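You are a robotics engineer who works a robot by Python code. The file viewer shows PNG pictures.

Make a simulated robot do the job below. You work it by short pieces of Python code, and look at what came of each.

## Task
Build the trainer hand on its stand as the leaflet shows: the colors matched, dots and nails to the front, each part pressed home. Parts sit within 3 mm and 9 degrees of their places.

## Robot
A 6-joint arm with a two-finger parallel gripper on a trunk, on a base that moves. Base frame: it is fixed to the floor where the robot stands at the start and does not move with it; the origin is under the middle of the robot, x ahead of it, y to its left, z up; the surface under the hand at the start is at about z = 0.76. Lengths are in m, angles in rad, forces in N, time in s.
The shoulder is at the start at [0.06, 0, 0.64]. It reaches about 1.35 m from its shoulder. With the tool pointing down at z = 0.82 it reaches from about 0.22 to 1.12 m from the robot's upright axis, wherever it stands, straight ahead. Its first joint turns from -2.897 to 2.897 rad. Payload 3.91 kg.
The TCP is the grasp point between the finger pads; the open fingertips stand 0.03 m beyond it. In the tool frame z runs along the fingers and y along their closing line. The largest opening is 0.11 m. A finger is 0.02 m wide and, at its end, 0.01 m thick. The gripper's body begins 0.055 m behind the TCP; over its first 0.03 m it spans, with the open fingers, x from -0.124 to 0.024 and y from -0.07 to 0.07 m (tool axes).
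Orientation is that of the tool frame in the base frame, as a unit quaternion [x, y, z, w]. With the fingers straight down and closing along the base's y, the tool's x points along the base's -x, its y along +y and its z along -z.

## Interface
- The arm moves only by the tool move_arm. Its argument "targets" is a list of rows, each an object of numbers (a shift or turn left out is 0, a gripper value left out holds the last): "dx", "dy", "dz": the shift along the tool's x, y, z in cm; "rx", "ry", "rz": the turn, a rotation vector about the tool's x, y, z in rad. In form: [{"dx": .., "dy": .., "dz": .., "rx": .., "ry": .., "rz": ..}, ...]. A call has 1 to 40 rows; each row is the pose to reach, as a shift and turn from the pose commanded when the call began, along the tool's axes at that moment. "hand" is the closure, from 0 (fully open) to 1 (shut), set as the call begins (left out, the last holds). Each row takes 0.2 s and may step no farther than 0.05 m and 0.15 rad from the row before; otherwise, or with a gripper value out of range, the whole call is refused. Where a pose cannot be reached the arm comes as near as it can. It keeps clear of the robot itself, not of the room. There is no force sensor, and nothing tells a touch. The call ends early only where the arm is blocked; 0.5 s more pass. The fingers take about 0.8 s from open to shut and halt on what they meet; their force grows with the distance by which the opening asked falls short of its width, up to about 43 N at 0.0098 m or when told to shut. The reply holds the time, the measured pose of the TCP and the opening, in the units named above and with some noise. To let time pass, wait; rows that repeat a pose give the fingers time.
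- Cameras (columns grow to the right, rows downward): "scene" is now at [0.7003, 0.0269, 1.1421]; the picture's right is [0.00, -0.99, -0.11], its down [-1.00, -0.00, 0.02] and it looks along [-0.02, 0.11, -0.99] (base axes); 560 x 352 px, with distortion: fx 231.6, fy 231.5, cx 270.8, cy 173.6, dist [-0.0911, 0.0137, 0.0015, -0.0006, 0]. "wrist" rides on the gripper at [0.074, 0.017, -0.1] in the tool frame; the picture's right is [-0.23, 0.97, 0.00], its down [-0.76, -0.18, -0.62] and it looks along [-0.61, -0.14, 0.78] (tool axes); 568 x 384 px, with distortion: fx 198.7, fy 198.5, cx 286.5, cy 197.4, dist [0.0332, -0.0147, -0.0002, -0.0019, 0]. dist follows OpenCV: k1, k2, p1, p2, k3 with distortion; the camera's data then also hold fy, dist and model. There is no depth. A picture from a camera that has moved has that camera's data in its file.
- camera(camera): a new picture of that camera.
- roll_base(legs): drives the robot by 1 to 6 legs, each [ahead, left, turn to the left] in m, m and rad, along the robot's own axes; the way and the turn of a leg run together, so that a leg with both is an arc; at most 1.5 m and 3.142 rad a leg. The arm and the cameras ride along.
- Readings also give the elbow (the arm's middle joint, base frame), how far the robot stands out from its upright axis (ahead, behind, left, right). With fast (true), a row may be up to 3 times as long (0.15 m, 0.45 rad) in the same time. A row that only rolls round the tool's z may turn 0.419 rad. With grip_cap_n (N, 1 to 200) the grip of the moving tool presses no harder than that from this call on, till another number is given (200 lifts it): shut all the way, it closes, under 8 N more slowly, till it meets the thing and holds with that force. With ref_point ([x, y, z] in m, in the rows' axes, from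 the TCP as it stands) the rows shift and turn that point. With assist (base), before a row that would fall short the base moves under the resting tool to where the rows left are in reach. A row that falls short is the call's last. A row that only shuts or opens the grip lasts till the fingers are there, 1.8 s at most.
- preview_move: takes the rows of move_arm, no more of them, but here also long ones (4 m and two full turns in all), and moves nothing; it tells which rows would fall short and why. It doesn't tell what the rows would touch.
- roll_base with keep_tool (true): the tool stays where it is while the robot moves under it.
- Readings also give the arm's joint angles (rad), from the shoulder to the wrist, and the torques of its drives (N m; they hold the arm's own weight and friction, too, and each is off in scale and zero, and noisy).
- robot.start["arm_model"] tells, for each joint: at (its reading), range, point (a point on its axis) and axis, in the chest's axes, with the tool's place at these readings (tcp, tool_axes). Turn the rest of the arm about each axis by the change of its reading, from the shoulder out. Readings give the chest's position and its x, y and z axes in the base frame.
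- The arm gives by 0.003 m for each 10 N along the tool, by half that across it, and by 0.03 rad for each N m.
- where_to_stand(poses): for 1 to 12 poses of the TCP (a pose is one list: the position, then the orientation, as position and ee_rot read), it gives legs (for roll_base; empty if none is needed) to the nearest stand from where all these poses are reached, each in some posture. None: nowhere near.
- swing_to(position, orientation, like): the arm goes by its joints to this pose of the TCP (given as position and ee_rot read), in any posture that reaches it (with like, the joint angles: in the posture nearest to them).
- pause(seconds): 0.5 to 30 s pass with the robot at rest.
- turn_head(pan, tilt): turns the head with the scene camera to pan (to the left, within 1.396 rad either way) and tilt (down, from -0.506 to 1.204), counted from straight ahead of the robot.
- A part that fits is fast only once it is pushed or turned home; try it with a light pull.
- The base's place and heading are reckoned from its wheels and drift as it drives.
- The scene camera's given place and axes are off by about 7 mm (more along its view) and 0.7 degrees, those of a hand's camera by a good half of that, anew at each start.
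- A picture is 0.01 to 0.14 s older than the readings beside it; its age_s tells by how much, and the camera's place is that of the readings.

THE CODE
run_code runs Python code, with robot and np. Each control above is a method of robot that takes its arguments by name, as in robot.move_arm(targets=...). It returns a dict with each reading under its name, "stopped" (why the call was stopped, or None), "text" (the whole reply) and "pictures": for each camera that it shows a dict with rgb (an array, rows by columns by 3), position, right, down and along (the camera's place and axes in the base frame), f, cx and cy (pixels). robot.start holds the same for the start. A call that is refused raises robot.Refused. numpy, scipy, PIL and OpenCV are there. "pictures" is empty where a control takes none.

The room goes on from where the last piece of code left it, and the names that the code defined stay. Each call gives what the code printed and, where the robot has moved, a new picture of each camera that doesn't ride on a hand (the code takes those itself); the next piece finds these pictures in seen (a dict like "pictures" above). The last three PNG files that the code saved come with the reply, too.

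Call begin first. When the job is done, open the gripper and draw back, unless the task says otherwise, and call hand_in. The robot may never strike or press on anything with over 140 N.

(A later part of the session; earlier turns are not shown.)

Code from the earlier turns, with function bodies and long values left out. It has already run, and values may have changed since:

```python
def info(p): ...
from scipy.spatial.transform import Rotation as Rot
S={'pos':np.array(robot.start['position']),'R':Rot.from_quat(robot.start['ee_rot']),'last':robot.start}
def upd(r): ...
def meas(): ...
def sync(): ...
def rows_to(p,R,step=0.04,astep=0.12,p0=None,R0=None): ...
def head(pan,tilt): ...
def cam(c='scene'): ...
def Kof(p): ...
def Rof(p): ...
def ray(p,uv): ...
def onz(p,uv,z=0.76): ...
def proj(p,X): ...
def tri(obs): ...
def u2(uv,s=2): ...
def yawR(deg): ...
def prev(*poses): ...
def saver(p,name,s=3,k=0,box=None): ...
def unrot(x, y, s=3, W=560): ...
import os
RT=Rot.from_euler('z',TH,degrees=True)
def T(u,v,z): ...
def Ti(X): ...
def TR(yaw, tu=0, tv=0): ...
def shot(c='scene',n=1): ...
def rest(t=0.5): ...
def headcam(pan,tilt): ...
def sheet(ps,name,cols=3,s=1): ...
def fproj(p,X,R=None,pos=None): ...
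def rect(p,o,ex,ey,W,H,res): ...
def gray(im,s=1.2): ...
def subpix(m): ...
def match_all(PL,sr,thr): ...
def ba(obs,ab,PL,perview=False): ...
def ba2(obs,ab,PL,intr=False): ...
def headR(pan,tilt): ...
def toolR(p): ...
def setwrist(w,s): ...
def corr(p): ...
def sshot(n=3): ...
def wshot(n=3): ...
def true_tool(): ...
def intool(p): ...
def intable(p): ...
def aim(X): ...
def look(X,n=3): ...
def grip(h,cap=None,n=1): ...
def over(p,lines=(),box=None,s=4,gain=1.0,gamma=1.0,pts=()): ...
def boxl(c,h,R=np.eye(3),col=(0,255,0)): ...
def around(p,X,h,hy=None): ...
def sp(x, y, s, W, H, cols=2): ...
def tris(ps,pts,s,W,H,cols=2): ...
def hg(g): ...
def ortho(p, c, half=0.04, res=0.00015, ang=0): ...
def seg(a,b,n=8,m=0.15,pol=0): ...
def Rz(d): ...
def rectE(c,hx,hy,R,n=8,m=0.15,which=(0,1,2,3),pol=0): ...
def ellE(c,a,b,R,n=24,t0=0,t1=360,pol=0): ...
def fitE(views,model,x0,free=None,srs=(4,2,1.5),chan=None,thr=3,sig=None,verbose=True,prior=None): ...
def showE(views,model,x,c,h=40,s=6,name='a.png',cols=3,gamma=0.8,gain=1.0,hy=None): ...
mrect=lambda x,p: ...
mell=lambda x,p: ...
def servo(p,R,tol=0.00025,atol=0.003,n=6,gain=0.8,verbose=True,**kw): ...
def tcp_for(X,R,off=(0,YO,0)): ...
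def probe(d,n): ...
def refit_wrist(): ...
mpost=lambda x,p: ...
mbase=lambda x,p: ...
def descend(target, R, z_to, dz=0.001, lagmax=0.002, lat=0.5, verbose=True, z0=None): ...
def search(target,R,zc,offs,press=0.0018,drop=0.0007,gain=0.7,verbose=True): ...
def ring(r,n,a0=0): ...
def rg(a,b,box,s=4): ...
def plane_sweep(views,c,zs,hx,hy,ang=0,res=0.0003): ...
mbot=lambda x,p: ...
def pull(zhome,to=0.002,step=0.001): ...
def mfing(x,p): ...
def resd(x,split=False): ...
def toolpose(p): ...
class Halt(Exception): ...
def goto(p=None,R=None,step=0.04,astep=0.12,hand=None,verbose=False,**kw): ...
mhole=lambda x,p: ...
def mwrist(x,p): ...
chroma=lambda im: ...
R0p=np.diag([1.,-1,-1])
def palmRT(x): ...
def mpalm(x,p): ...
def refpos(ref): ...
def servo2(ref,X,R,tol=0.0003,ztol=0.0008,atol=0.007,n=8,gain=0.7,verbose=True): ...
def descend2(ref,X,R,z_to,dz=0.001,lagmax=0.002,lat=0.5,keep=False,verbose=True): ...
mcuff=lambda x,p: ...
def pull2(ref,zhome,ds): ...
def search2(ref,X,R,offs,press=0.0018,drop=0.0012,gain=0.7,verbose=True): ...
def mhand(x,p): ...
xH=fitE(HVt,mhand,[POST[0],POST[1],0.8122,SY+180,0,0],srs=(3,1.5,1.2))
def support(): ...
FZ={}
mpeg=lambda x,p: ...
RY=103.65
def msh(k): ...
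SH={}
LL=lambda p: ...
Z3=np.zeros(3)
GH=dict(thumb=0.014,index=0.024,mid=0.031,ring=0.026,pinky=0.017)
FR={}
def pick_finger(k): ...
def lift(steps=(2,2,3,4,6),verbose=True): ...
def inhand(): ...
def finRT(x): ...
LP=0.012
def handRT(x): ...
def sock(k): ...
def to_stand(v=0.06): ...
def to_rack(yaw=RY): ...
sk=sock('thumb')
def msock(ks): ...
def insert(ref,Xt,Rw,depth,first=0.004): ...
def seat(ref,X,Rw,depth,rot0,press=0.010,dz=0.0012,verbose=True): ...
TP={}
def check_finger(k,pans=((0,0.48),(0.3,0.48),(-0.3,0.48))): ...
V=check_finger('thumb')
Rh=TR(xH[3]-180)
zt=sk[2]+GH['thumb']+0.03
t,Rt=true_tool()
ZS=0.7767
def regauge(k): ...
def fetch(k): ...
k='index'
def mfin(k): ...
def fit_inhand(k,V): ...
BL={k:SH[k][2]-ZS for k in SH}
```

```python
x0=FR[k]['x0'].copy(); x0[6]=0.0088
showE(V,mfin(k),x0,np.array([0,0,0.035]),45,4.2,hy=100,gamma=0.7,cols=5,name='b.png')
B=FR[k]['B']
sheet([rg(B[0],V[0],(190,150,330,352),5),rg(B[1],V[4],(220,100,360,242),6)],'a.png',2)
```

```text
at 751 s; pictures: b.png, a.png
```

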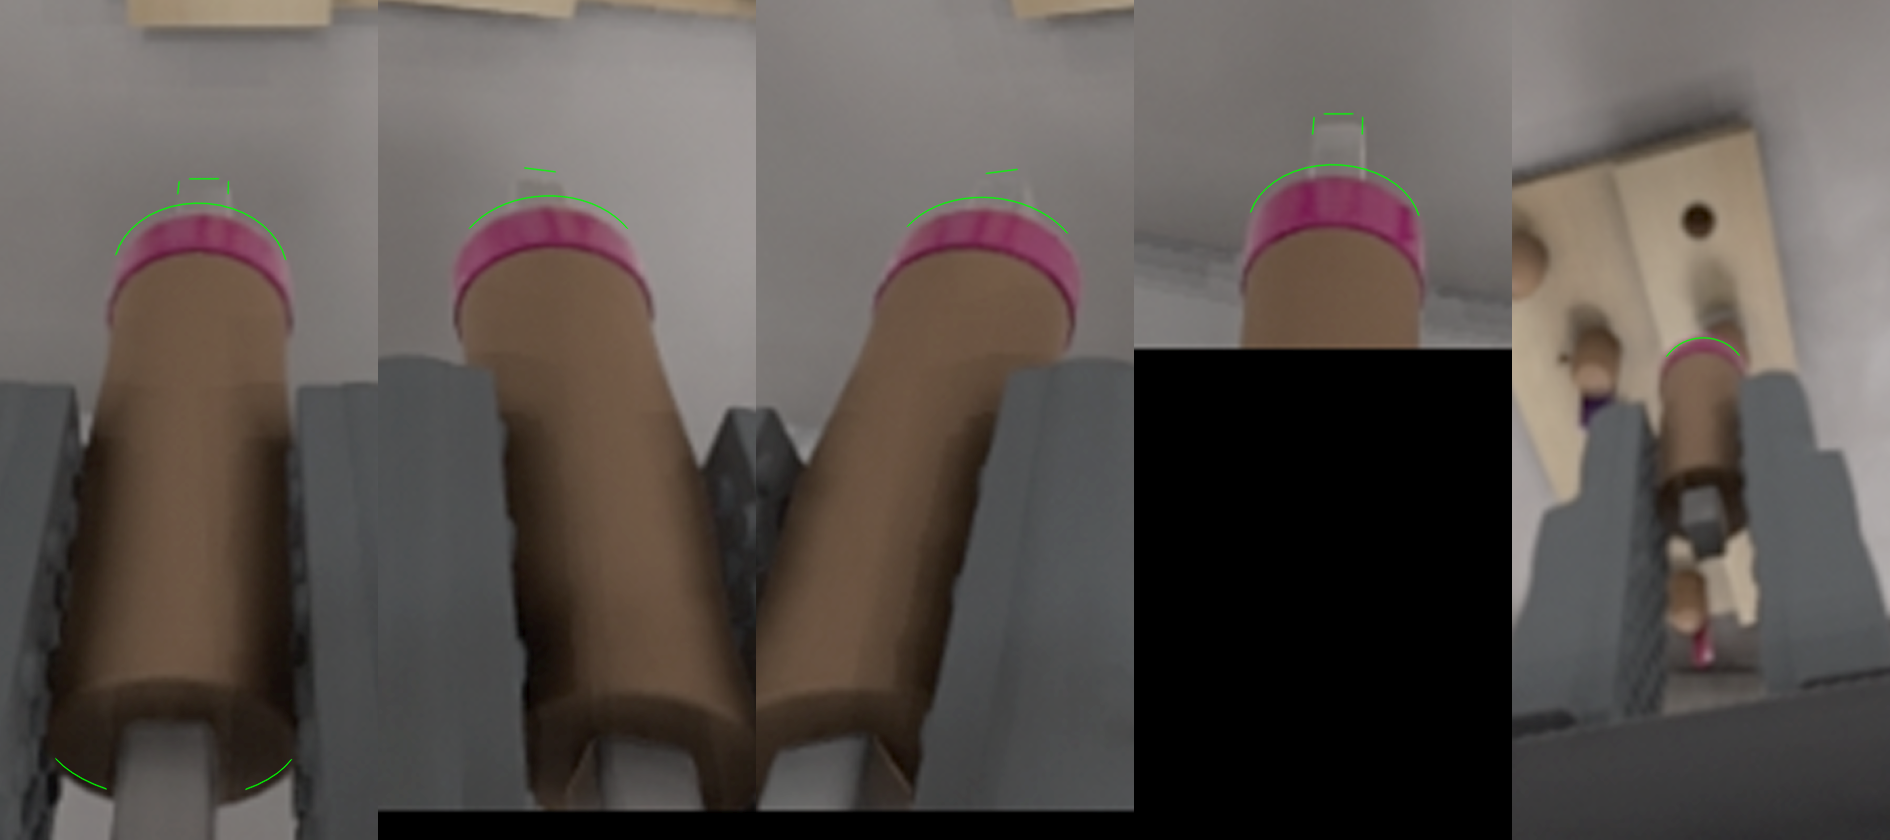

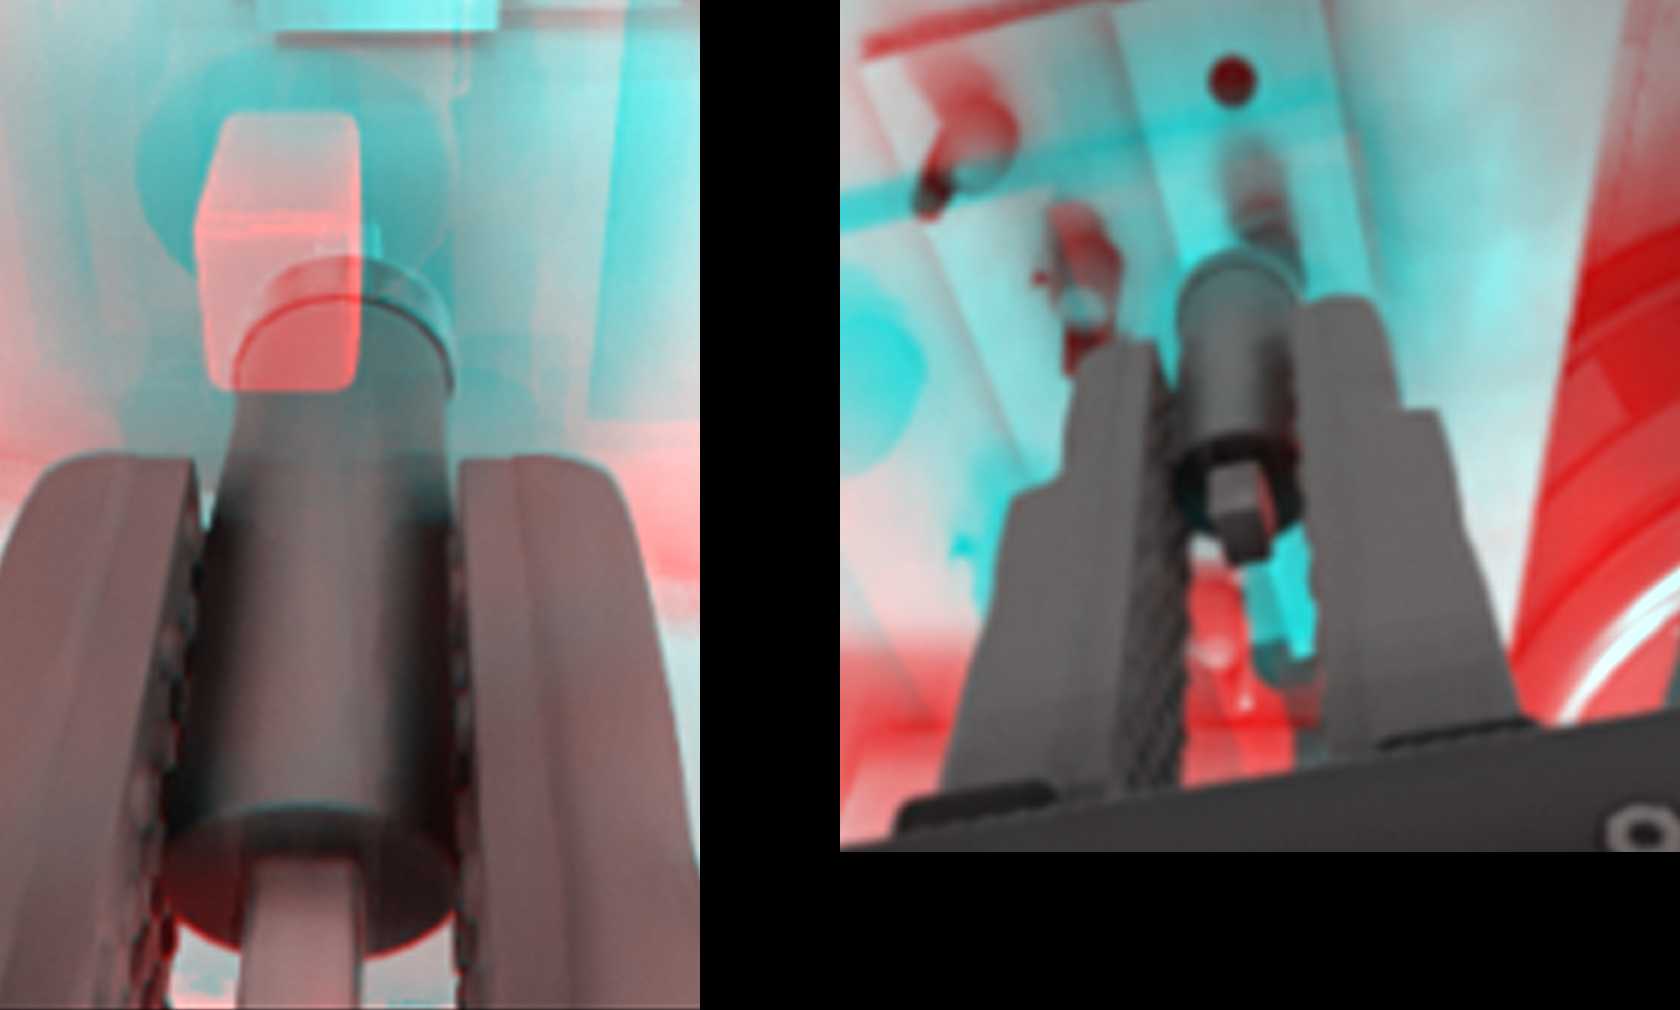

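```python
def mfin(k):
    def m(x,p):
        o,R=finRT(x); rr,hr,lp=x[6:9]; v=R.T@(p['position']-o); az=np.degrees(np.arctan2(v[1],v[0])); E=[]; W=lambda *q:o+R@np.array(q)
        sc=p['cam']=='scene'; side=sc and abs(p['head'][0])>0.1; w=65 if side else 80
        c=az
        if not sc: w=60
        E+=ellE(W(0,0,0),rr,rr,R,24,c-w,c+w)
        px,py=0.0039,0.0027
        if sc:
            E+=[seg(W(-px,-py,-lp),W(-px,py,-lp),6,0.2)]
            if not side: E+=[seg(W(-px,s_*py,-lp+0.0005),W(-px,s_*py,-lp+0.003),3,0) for s_ in(1,-1)]
        return E
    return m
redch=lambda im:(im.max(2)-im.min(2))/(im.sum(2)+30)*500
def fit_inhand(k,V):
    x0=FR[k]['x0']; print(x0)
    x=fitE(V,mfin(k),x0,free=(2,6),srs=(4,3),verbose=False)
    x=fitE(V,mfin(k),x,free=(0,1,2,6,8),srs=(2,1.5,1.2),thr=1.5); FR[k]['x']=x; FR[k]['foot']=np.r_[(x0[:2]+x[:2])/2,x0[2]]
    showE(V,mfin(k),x,np.array([0,0,0.045]),40,4.5,hy=50,gamma=0.7,cols=5,name='b.png')
    print('diff',((x-x0)[:3]*1000).round(2))
fit_inhand(k,V)
```

```text
[-0.0007 -0.0001  0.054  -0.0012 -0.0025 -0.0026  0.0087  0.0057  0.012 ]
fit [-0.00011, -7e-05, 0.05352, -0.00119, -0.00252, -0.00264, 0.00839, 0.0057, 0.01137] 
  sd [6e-05, 4e-05, 0.00016, 9e-05, 0.00018] 
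  n [27, 30, 29, 36, 22] med [0.14, 0.13, 0.28, 0.24, 0.2]
diff [ 0.55  0.01 -0.52]
at 751 s; pictures: b.png
```

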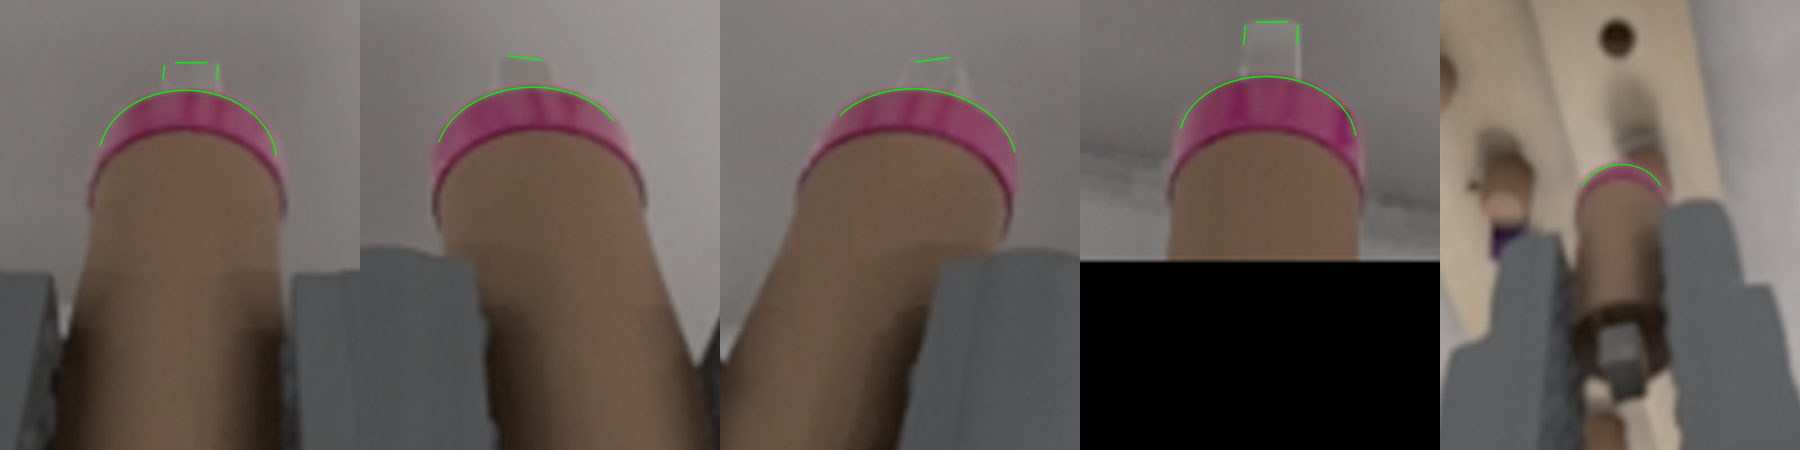

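```python
def place_finger(k,free):
    global xH
    FR[k]['foot']=np.r_[0.8*FR[k]['x0'][:2]+0.2*FR[k]['x'][:2],FR[k]['x0'][2]]
    Rk=FR[k]['R']; ref=FR[k]['foot']-Rk[:,2]*LP
    sk=sock(k); to_stand(sk[1])
    zclear=max([TP[j][2] for j in TP]+[0.92])
    goto(T(sk[0],sk[1],max(sk[2]+ref[2]+0.03,zclear+ref[2]-0.02)),step=0.015); V=[]
    for pn,tl in ((0,0.4),(0.3,0.4),(-0.3,0.4)): head(pn,tl); rest(); V.append(intable(sshot()))
    head(0,0.48)
    x=fitE(V,msock(free),xH,free=(0,1),srs=(3,1.5,1.2)); print('hand moved',((x-xH)[:2]*1000).round(2))
    showE(V,msock(free),x,sock(k),80,3.5,name='b.png')
    if np.linalg.norm((x-xH)[:2])>0.0008: raise Halt('hand moved')
    xH=x; sk=sock(k)
    Rw=Rot.from_matrix(RT.as_matrix()@handRT(xH)[1]@Rk.T); X=T(*sk)
    servo2(ref,X+[0,0,0.008],Rw,tol=0.0007,n=4)
    t,Rt=servo2(ref,X+[0,0,0.002],Rw,tol=0.0003,n=8); rot0=Ti((Rt*Rw.inv()).as_rotvec())*1000
    S['job']=(ref,X,Rw,rot0)
    r=descend2(ref,X,Rw,X[2]-0.004,lagmax=0.002)
    if r!='done':
        r=search2(ref,X,Rw,[(0,0)]*3+ring(0.4,6)+ring(0.8,8)); print(r)
        if r!='in': raise Halt('not in')
    zh=seat(ref,X,Rw,LP,rot0); S['zh']=zh
    return zh-X[2]
d_=place_finger('index',['index','mid','ring','pinky']); print(d_)
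```

```text
fit [0.9232, 0.06212, 0.81252, 81.52746, 0.00084, 0.00014] 
  sd [2e-05, 2e-05] 
  n [96, 96, 96] med [0.06, 0.12, 0.14]
hand moved [0.12 0.09]
  servo err [ 0.15 -0.07  0.16] [ 5.1 -0.4 -4.1] 3
  servo err [ 0.29 -0.01 -0.14] [ 5.  -0.5 -4.1] 3
dz 2.0 lag 0.9 xy [-0.28  0.01] rot [-5.1  0.4  4.1] dtq [ 0.6  0.5  0.3 -0.  -0. ] 0.015
dz 1.2 lag 1.1 xy [-0.15 -0.24] rot [-5.   0.4  4.1] dtq [ 0.3  0.3  0.2 -0.1 -0. ] 0.015
dz 0.0 lag 0.9 xy [0.25 0.35] rot [-5.2  0.5  4.1] dtq [-0.   0.1  0.  -0.1 -0. ] 0.015
dz -1.1 lag 0.8 xy [-0.44  0.07] rot [-5.   0.   4.1] dtq [ 0.2  0.   0.  -0.1 -0. ] 0.015
dz -1.8 lag 1.1 xy [-0.33 -0.17] rot [-4.7 -6.1  3.9] dtq [-0.4  1.   1.9 -0.   0.5] 0.015
dz -1.8 lag 2.1 xy [-0.35 -0.2 ] rot [-4.7 -8.2  3.9] dtq [0.5 2.8 1.8 0.1 0.5] 0.015
[0 0] dz -1.9 xy [-0.24 -0.23] rot [-4.8 -5.1  3.9] dtq [-1.1  3.7  1.9  0.   0.2]
[0 0] dz -3.9 xy [ 0.02 -0.01] rot [-7.5 -2.8  3.6] dtq [-1.5  0.6 -0.8  0.3 -0. ]
in
dz -3.8 lag 1.0 xy [ 0.11 -0.04] rot [-4.1 -1.8 -0.1] dtq [-0.6  1.2 -0.4  0.5 -0.3] 0.015
dz -4.3 lag 1.6 xy [ 0.51 -0.16] rot [-1.2  0.2  0. ] dtq [ 0.6  2.6  0.3  0.  -0.6] 0.015
dz -6.4 lag 0.8 xy [ 0.52 -0.15] rot [-2.   0.7 -0.4] dtq [-1.   1.6  0.2  0.2 -0.6] 0.015
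dz -6.6 lag 1.8 xy [ 0.53 -0.15] rot [-2.1  0.6 -0.3] dtq [ 0.3  3.2  0.4  0.2 -0.7] 0.015
dz -7.6 lag 2.0 xy [ 0.61 -0.19] rot [-0.2  3.1  0. ] dtq [ 1.   2.9  0.4 -0.1 -1. ] 0.015
dz -8.5 lag 2.3 xy [ 0.6  -0.23] rot [0.6 3.9 0.1] dtq [ 1.4  2.8  0.4 -0.2 -1.1] 0.015
dz -11.0 lag 0.9 xy [ 0.5 -0.4] rot [ 0.5  0.1 -0.1] dtq [ 0.5  0.7  0.2 -0.2 -0.5] 0.015
dz -11.1 lag 2.0 xy [ 0.52 -0.49] rot [ 0.6 -0.3 -0.2] dtq [ 0.8  0.6  0.2 -0.2 -0.4] 0.015
dz -12.1 lag 2.3 xy [ 0.38 -0.6 ] rot [ 0.5 -2.4 -0.2] dtq [ 1.1  3.2  1.6 -0.6 -0.2] 0.015
dz -12.0 lag 3.6 xy [ 0.26 -0.33] rot [ 0.7 -2.6 -0.1] dtq [ 1.5  5.2  2.2 -0.4 -0.4] 0.015
dz -12.0 lag 5.6 xy [ 0.18 -0.37] rot [ 0.4 -4.9 -0.1] dtq [ 1.1  9.7  5.6 -0.4  0.4] 0.015
dz -12.1 lag 7.5 xy [ 0.18 -0.36] rot [ 0.8 -4.  -0.1] dtq [ 1.8 14.5  8.5 -0.4 -0.3] 0.015
dz -12.1 lag 9.5 xy [ 0.27 -0.31] rot [ 1.8 -6.9  1. ] dtq [ 3.2 16.6 11.3 -0.7  0.6] 0.015
dz -12.1 lag 11.5 xy [ 0.29 -0.34] rot [ 2.2 -8.2  0.7] dtq [ 2.2 18.9 13.2 -0.7  0.6] 0.015
-0.012054018823365098
at 787 s; pictures: scene, b.png
```

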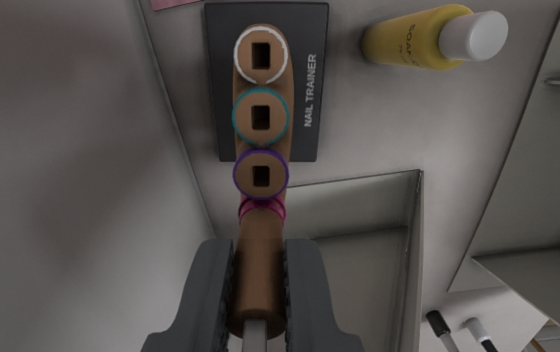

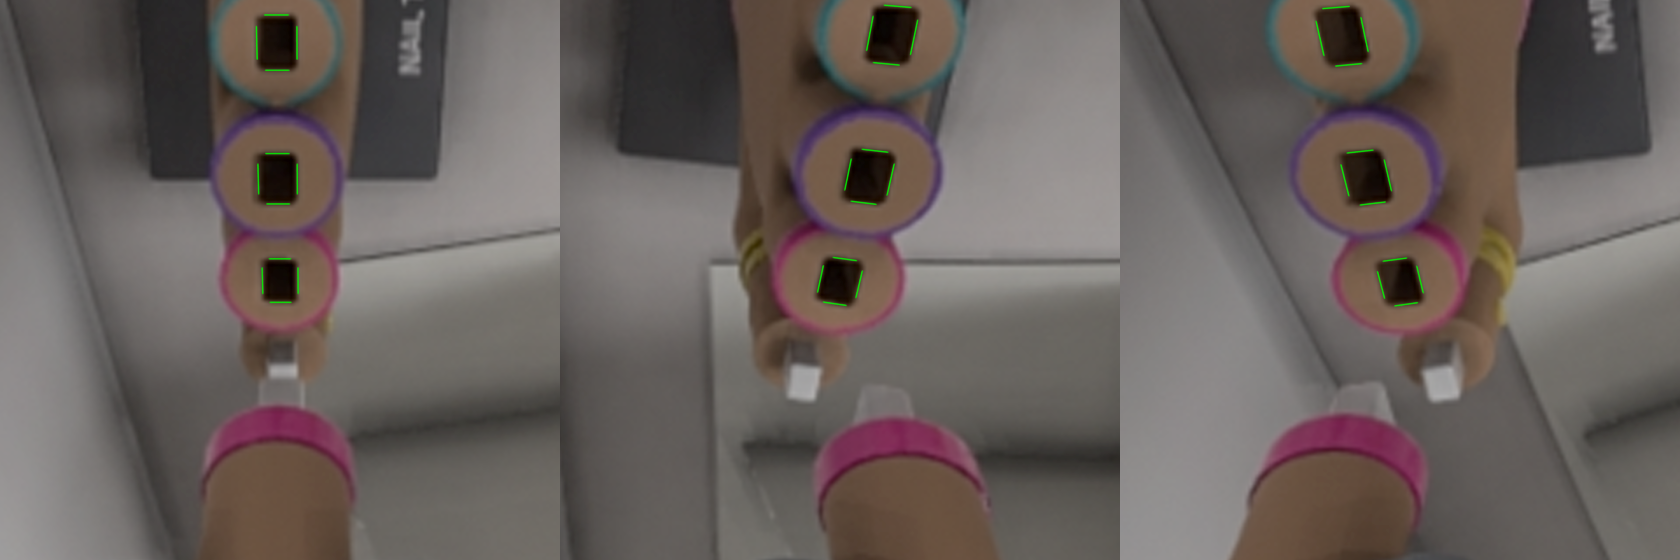

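```python
def finish(ds=(-3,0,1,2,-3,-8,-10,-4,-1),up=0.06,gap=0.03):
    ref,X,Rw,rot0=S['job']; pull2(ref,S['zh'],ds)
    grip(hg(gap),n=3); goto(S['pos']+[0,0,up],step=0.012)
finish(); V=check_finger('index')
```

```text
pull -3.0 rise -0.03 [3.8 5.1 1.9]
pull 0.0 rise 0.01 [ 2.   1.2 -0.9]
pull 1.0 rise 0.11 [ 1.7  0.9 -0.6]
pull 2.0 rise -0.01 [ 0.9 -1.8 -2.5]
pull -3.0 rise -0.06 [1.2 4.5 3.1]
pull -8.0 rise -0.06 [ 1.2 14.1  9.2]
pull -10.0 rise -0.04 [ 1.1 17.2 11.9]
pull -4.0 rise 0.00 [1.7 7.9 4.1]
pull -1.0 rise -0.05 [0.8 3.1 1.3]
gap 0.0302 None
fit [0.92777, 0.09228, 0.96685, 83.15581, 0.0039, 0.0027] 
  sd [3e-05, 0.0001, 0.0001, 1.12472] 
  n [21, 18, 20, 20] med [0.18, 0.19, 0.14, 0.39]
off [-0.02  0.23 -0.06] 1.6283487972658293
at 802 s; pictures: scene, a.png
```

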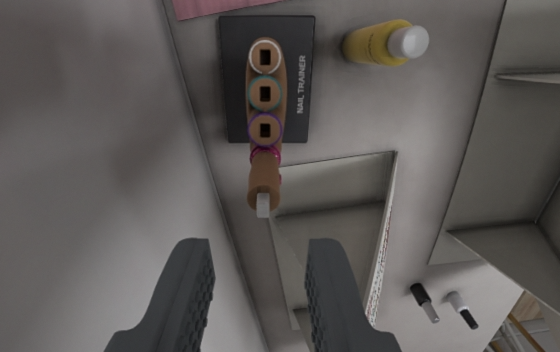

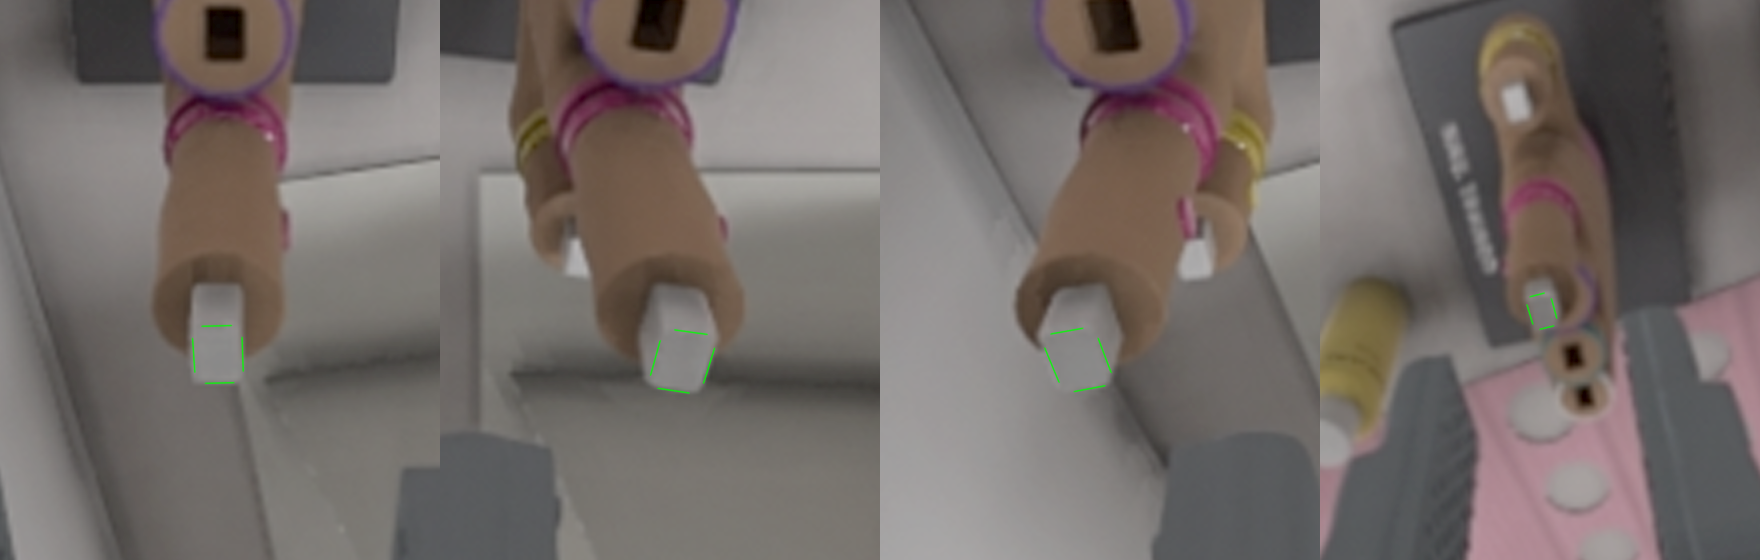

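```python
def fetch(k):
    regauge(k); pick_finger(k); lift(verbose=False); goto(S['pos']+[0,0,0.09],step=0.02)
    V=inhand(); Rk=FR[k]['R']; foot=FR[k]['top']-Rk[:,2]*(FZ[k][2]-ZS)
    FR[k]['x0']=np.r_[foot,Rot.from_matrix(Rk@R0p).as_rotvec(),SH[k][3]+0.0005,0.0057,0.0115]
    fit_inhand(k,V); B=FR[k]['B']
    sheet([rg(B[0],V[0],(190,150,330,352),4),rg(B[1],V[4],(220,100,360,242),5.6)],'c.png',2)
to_rack(); fetch('mid')
```

```text
moved [ 0.01 -0.01] 104.52734769083429
  servo err [-0.24  0.3  -0.37] [-0.4  1.5 -0.3] 3
  servo err [-0.85  0.7   0.13] [-0.5  1.4 -0.3] 8
gap 0.0153 None
dtq [-0.3   0.47  0.05  0.39  0.13 -0.09  0.02]
top in tool [-0.0013  0.0004  0.0008]
[-0.001   0.0004  0.0614  0.0006  0.0034  0.0002  0.0087  0.0057  0.0115]
fit [-0.00098, -6e-05, 0.06046, 0.00057, 0.00339, 0.00023, 0.00895, 0.0057, 0.01217] 
  sd [7e-05, 5e-05, 0.00016, 9e-05, 0.00018] 
  n [31, 28, 30, 31, 24] med [0.26, 0.17, 0.15, 0.28, 0.23]
diff [ 0.07 -0.45 -0.9 ]
at 849 s; pictures: scene, a.png, b.png, c.png
```

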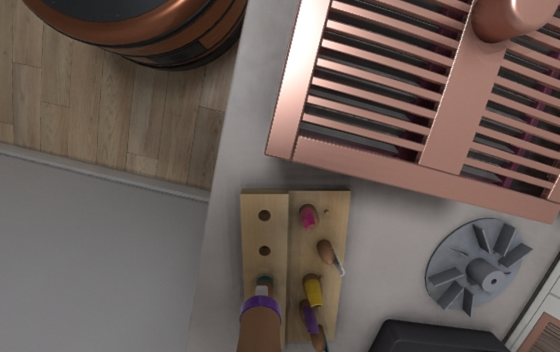

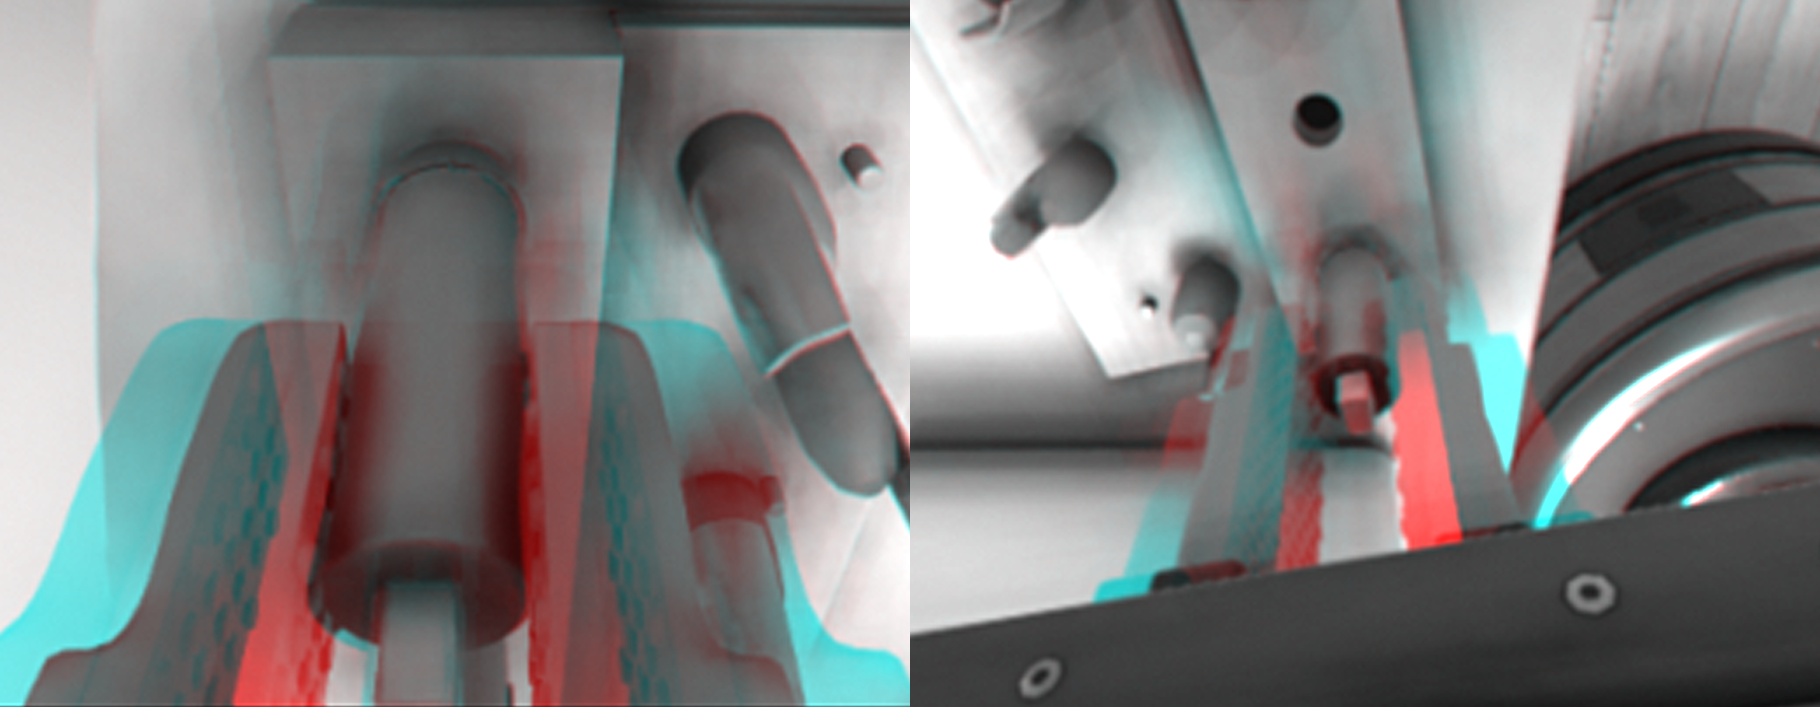

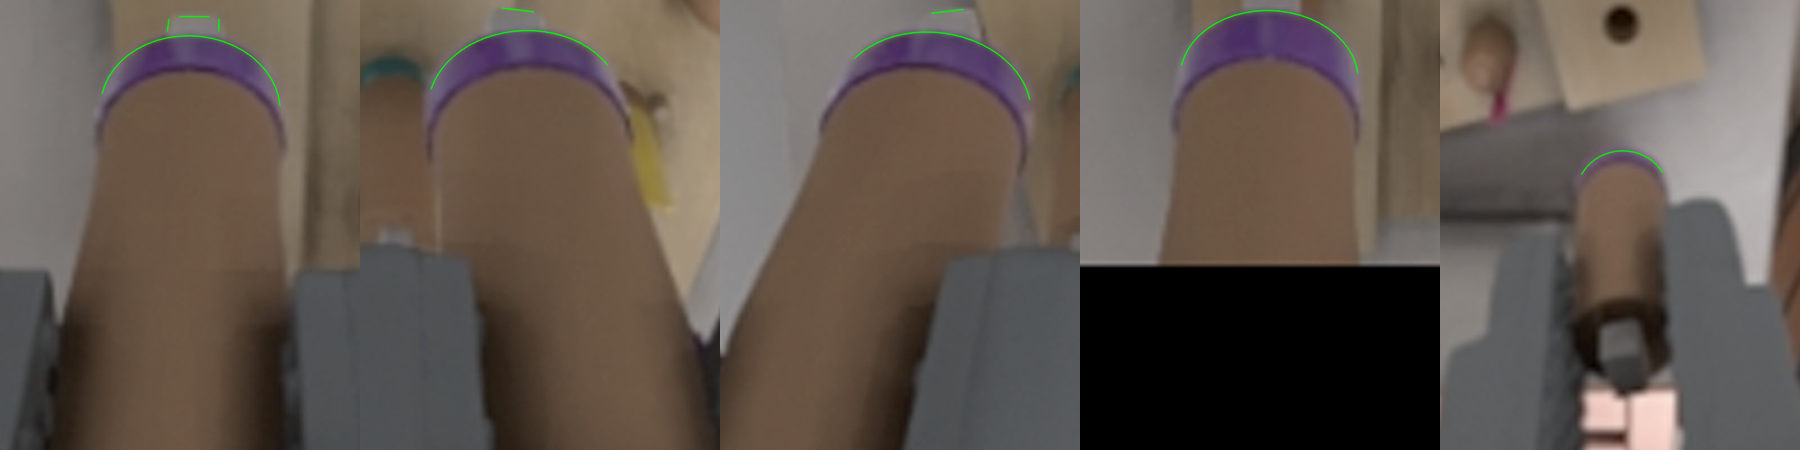

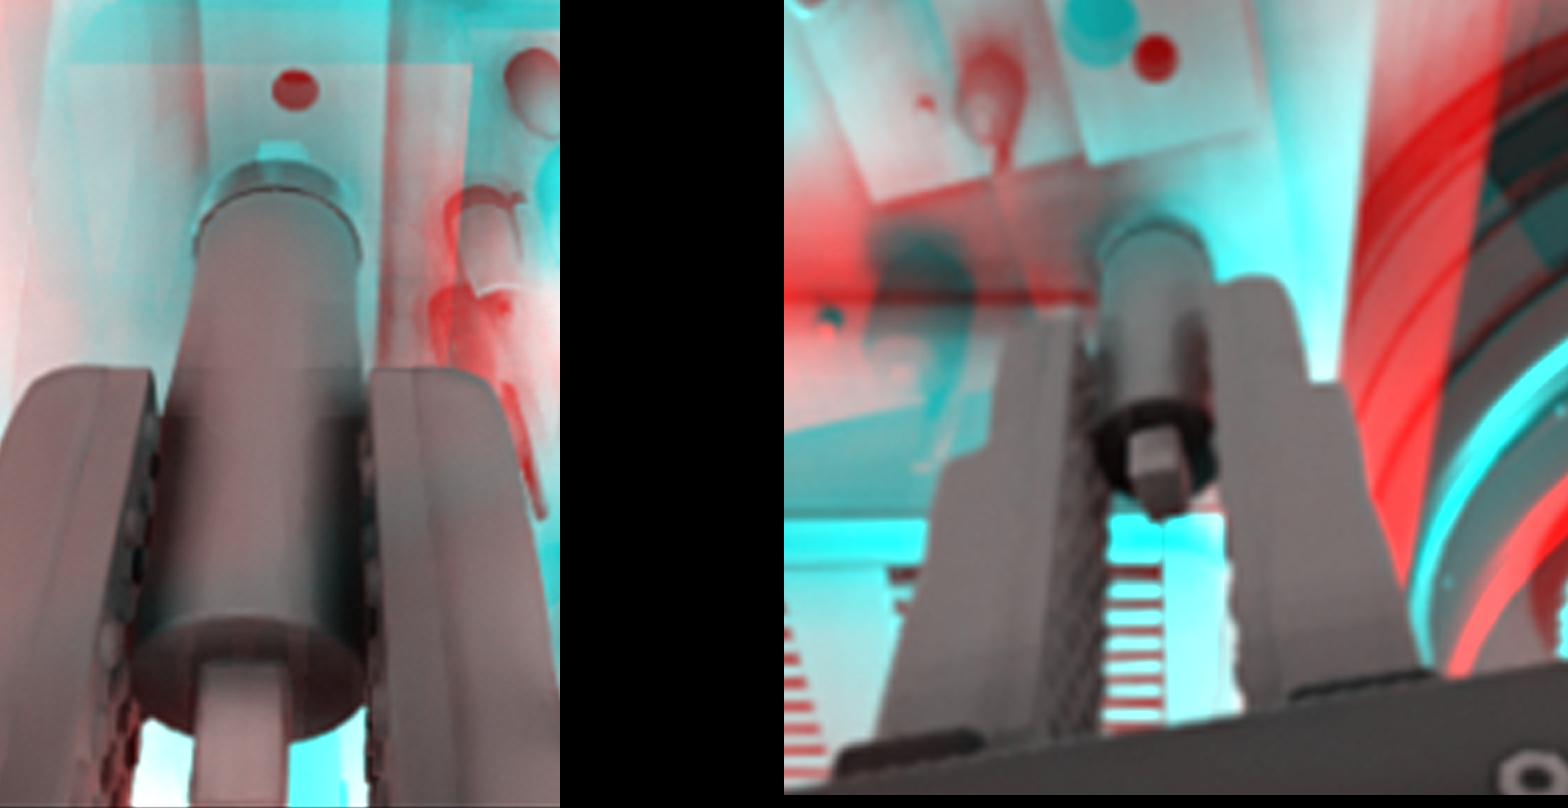

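```python
FR['mid']['x0'][1]=-0.0001
d_=place_finger('mid',['mid','ring','pinky']); print(d_)
```

```text
fit [0.92315, 0.06207, 0.81252, 81.52746, 0.00084, 0.00014] 
  sd [2e-05, 3e-05] 
  n [72, 72, 72] med [0.1, 0.11, 0.11]
hand moved [-0.05 -0.05]
  servo err [-0.46  0.22  0.32] [ 0.2 -0.2 -3.2] 1
  servo err [-0.14 -0.4  -0.28] [ 0.2 -0.2 -3.2] 8
dz 1.6 lag 0.3 xy [-0.84  0.3 ] rot [-0.1  0.2  3.2] dtq [-0.1  0.2  0.2  0.  -0.2] 0.0152
dz 0.6 lag 0.3 xy [ 0.38 -0.1 ] rot [-0.2  0.3  3.2] dtq [ 0.  -0.1  0.3 -0.  -0.1] 0.0152
dz 0.1 lag 0.8 xy [ 0.24 -0.26] rot [-0.2  0.2  3.2] dtq [ 0.5  0.5  0.2  0.  -0.1] 0.0152
dz -1.8 lag -0.1 xy [ 0.38 -0.62] rot [-0.1  0.7  3.2] dtq [ 0.3  1.1  0.2  0.1 -0.1] 0.0152
dz -3.6 lag -0.9 xy [-0.02 -0.09] rot [-1.6 -0.3  3. ] dtq [-1.1  0.2 -0.2  0.2  0.2] 0.0152
dz -3.6 lag -0.2 xy [-0.01 -0.06] rot [-1.6 -1.3  3. ] dtq [-0.9  0.3 -0.2  0.2  0.2] 0.0152
dz -3.6 lag 0.5 xy [-0.01 -0.07] rot [-1.7 -1.3  3.1] dtq [-0.1  1.3  0.3  0.3  0. ] 0.0152
dz -5.6 lag -0.8 xy [ 0.11 -0.22] rot [-0.2  0.5  3.3] dtq [ 0.3 -0.1  0.   0.1 -0.1] 0.0152
dz -5.7 lag 0.3 xy [ 0.15 -0.22] rot [ 0.1 -0.  -0. ] dtq [ 0.3  0.4  0.1 -0.  -0.1] 0.0152
dz -7.6 lag -0.4 xy [ 0.42 -0.16] rot [-1.4  0.2 -0.3] dtq [-1.   0.9 -0.1  0.2 -0. ] 0.0152
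dz -9.1 lag -0.7 xy [-0.02 -0.05] rot [-0.3 -1.7 -0.1] dtq [ 0.2  1.  -0.2  0.2  0.1] 0.0152
dz -10.7 lag -1.1 xy [ 0.33 -0.12] rot [-3.2  0.7 -0.2] dtq [-1.6  1.3  0.2  0.4 -0.2] 0.0152
dz -10.9 lag -0.1 xy [ 0.34 -0.14] rot [-3.4  0.5 -0.1] dtq [-0.8  0.8  0.4  0.5 -0.2] 0.0152
dz -11.9 lag 0.1 xy [ 0.13 -0.36] rot [-0.  -2.3  0.1] dtq [-0.7  2.3  1.3  0.   0.1] 0.0152
dz -11.9 lag 1.3 xy [ 0.15 -0.3 ] rot [-0.1 -1.4  0.2] dtq [ 0.4  3.5  1.8  0.1 -0.1] 0.0152
dz -12.0 lag 2.5 xy [ 0.22 -0.33] rot [ 0.8 -1.4  0.2] dtq [ 0.6  5.   3.5 -0.  -0.1] 0.0152
dz -11.9 lag 3.7 xy [ 0.16 -0.36] rot [ 1.2 -2.   0.2] dtq [ 0.6  6.8  4.3 -0.1 -0. ] 0.0152
dz -11.9 lag 5.7 xy [ 0.17 -0.32] rot [ 1.3 -3.   0.1] dtq [ 0.6 10.   6.9 -0.3  0.3] 0.0152
dz -11.9 lag 7.7 xy [ 0.21 -0.34] rot [ 1.1 -3.5  0.3] dtq [ 0.5 14.1  9.5 -0.3  0.3] 0.0152
dz -11.9 lag 9.7 xy [ 0.21 -0.31] rot [ 1.  -4.4  0.4] dtq [ 0.5 17.3 12.  -0.2  0.5] 0.0152
dz -12.0 lag 11.6 xy [ 0.28 -0.35] rot [-0.5 -5.7  0.3] dtq [-1.3 21.5 14.4  0.3  0.4] 0.0152
-0.011999456652918683
at 886 s; pictures: scene, b.png
```

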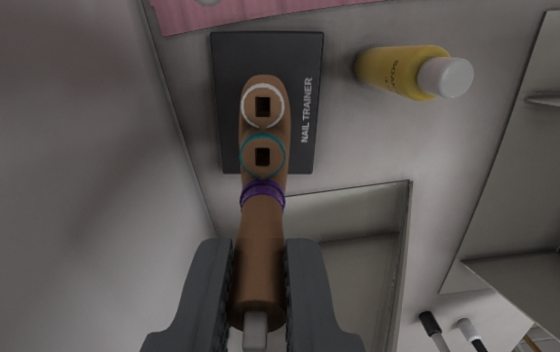

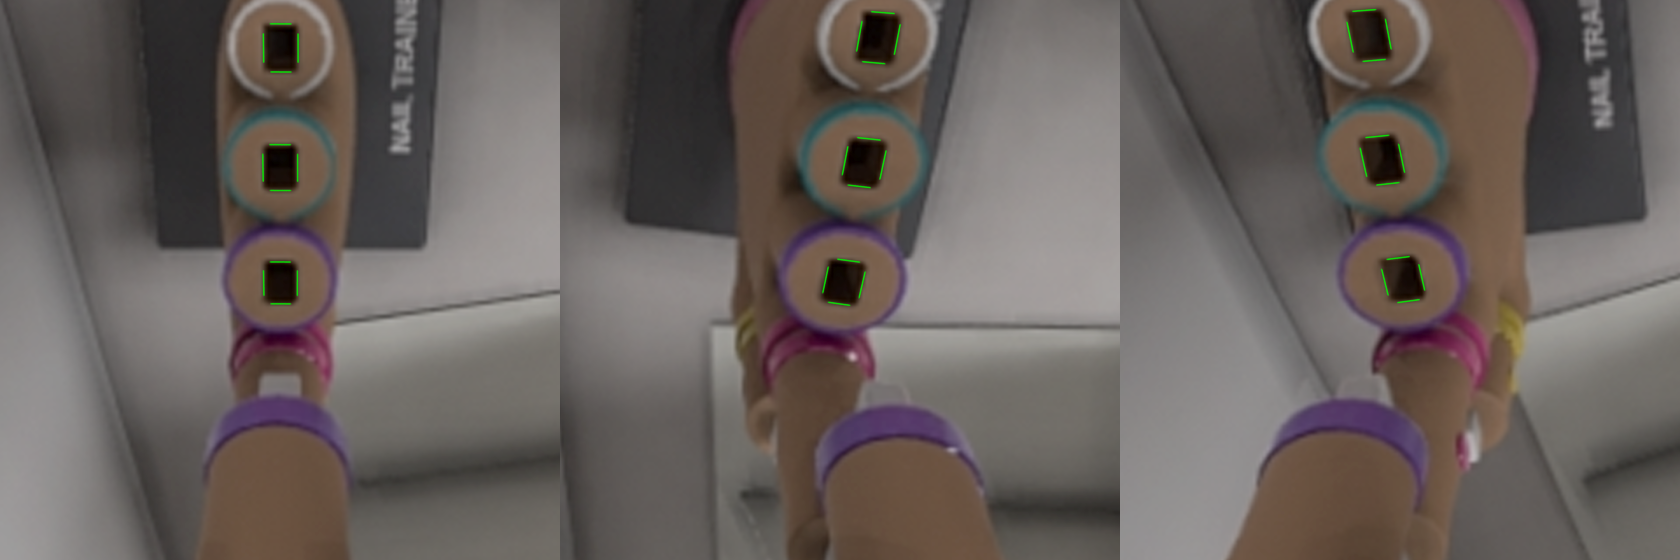

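```python
finish(); V=check_finger('mid'); os.replace('a.png','d.png')
to_rack(); fetch('ring'); os.remove('a.png')
```

```text
pull -3.0 rise -0.01 [0.4 8.7 5.1]
pull 0.0 rise 0.02 [0.7 3.8 1.1]
pull 1.0 rise 0.02 [ 0.9  2.1 -0.2]
pull 2.0 rise 0.03 [ 1.1 -0.6 -1.6]
pull -3.0 rise -0.00 [1.1 6.9 4.2]
pull -8.0 rise -0.01 [ 1.  16.  10.6]
pull -10.0 rise 0.00 [ 1.2 18.9 13. ]
pull -4.0 rise -0.02 [1.  9.8 5.6]
pull -1.0 rise 0.05 [0.8 3.7 1.8]
gap 0.0306 None
fit [0.92472, 0.07185, 0.97689, 83.38286, 0.0039, 0.0027] 
  sd [4e-05, 8e-05, 9e-05, 1.11192] 
  n [18, 18, 15, 23] med [0.26, 0.11, 0.14, 0.39]
off [-0.    0.17 -0.02] 1.8553997312797037
moved [-0.06  0.41] 104.30639090175367
  servo err [ 0.04 -0.69 -0.65] [-2.2  2.9  0.1] 1
  servo err [ 0.25 -0.03  0.01] [-2.2  2.9  0.2] 4
gap 0.0148 None
dtq [-0.43  0.54  0.09  1.08 -0.07  0.    0.06]
top in tool [ 0.0008 -0.0004 -0.0006]
[ 0.0007 -0.0003  0.0562 -0.0025 -0.0032 -0.0001  0.0082  0.0057  0.0115]
fit [-0.00023, 0.0001, 0.05645, -0.00254, -0.00321, -9e-05, 0.00792, 0.0057, 0.01141] 
  sd [5e-05, 3e-05, 0.00014, 6e-05, 0.00013] 
  n [33, 30, 30, 36, 22] med [0.09, 0.21, 0.27, 0.17, 0.09]
diff [-0.9   0.37  0.26]
at 939 s; pictures: scene, d.png, b.png, c.png
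```

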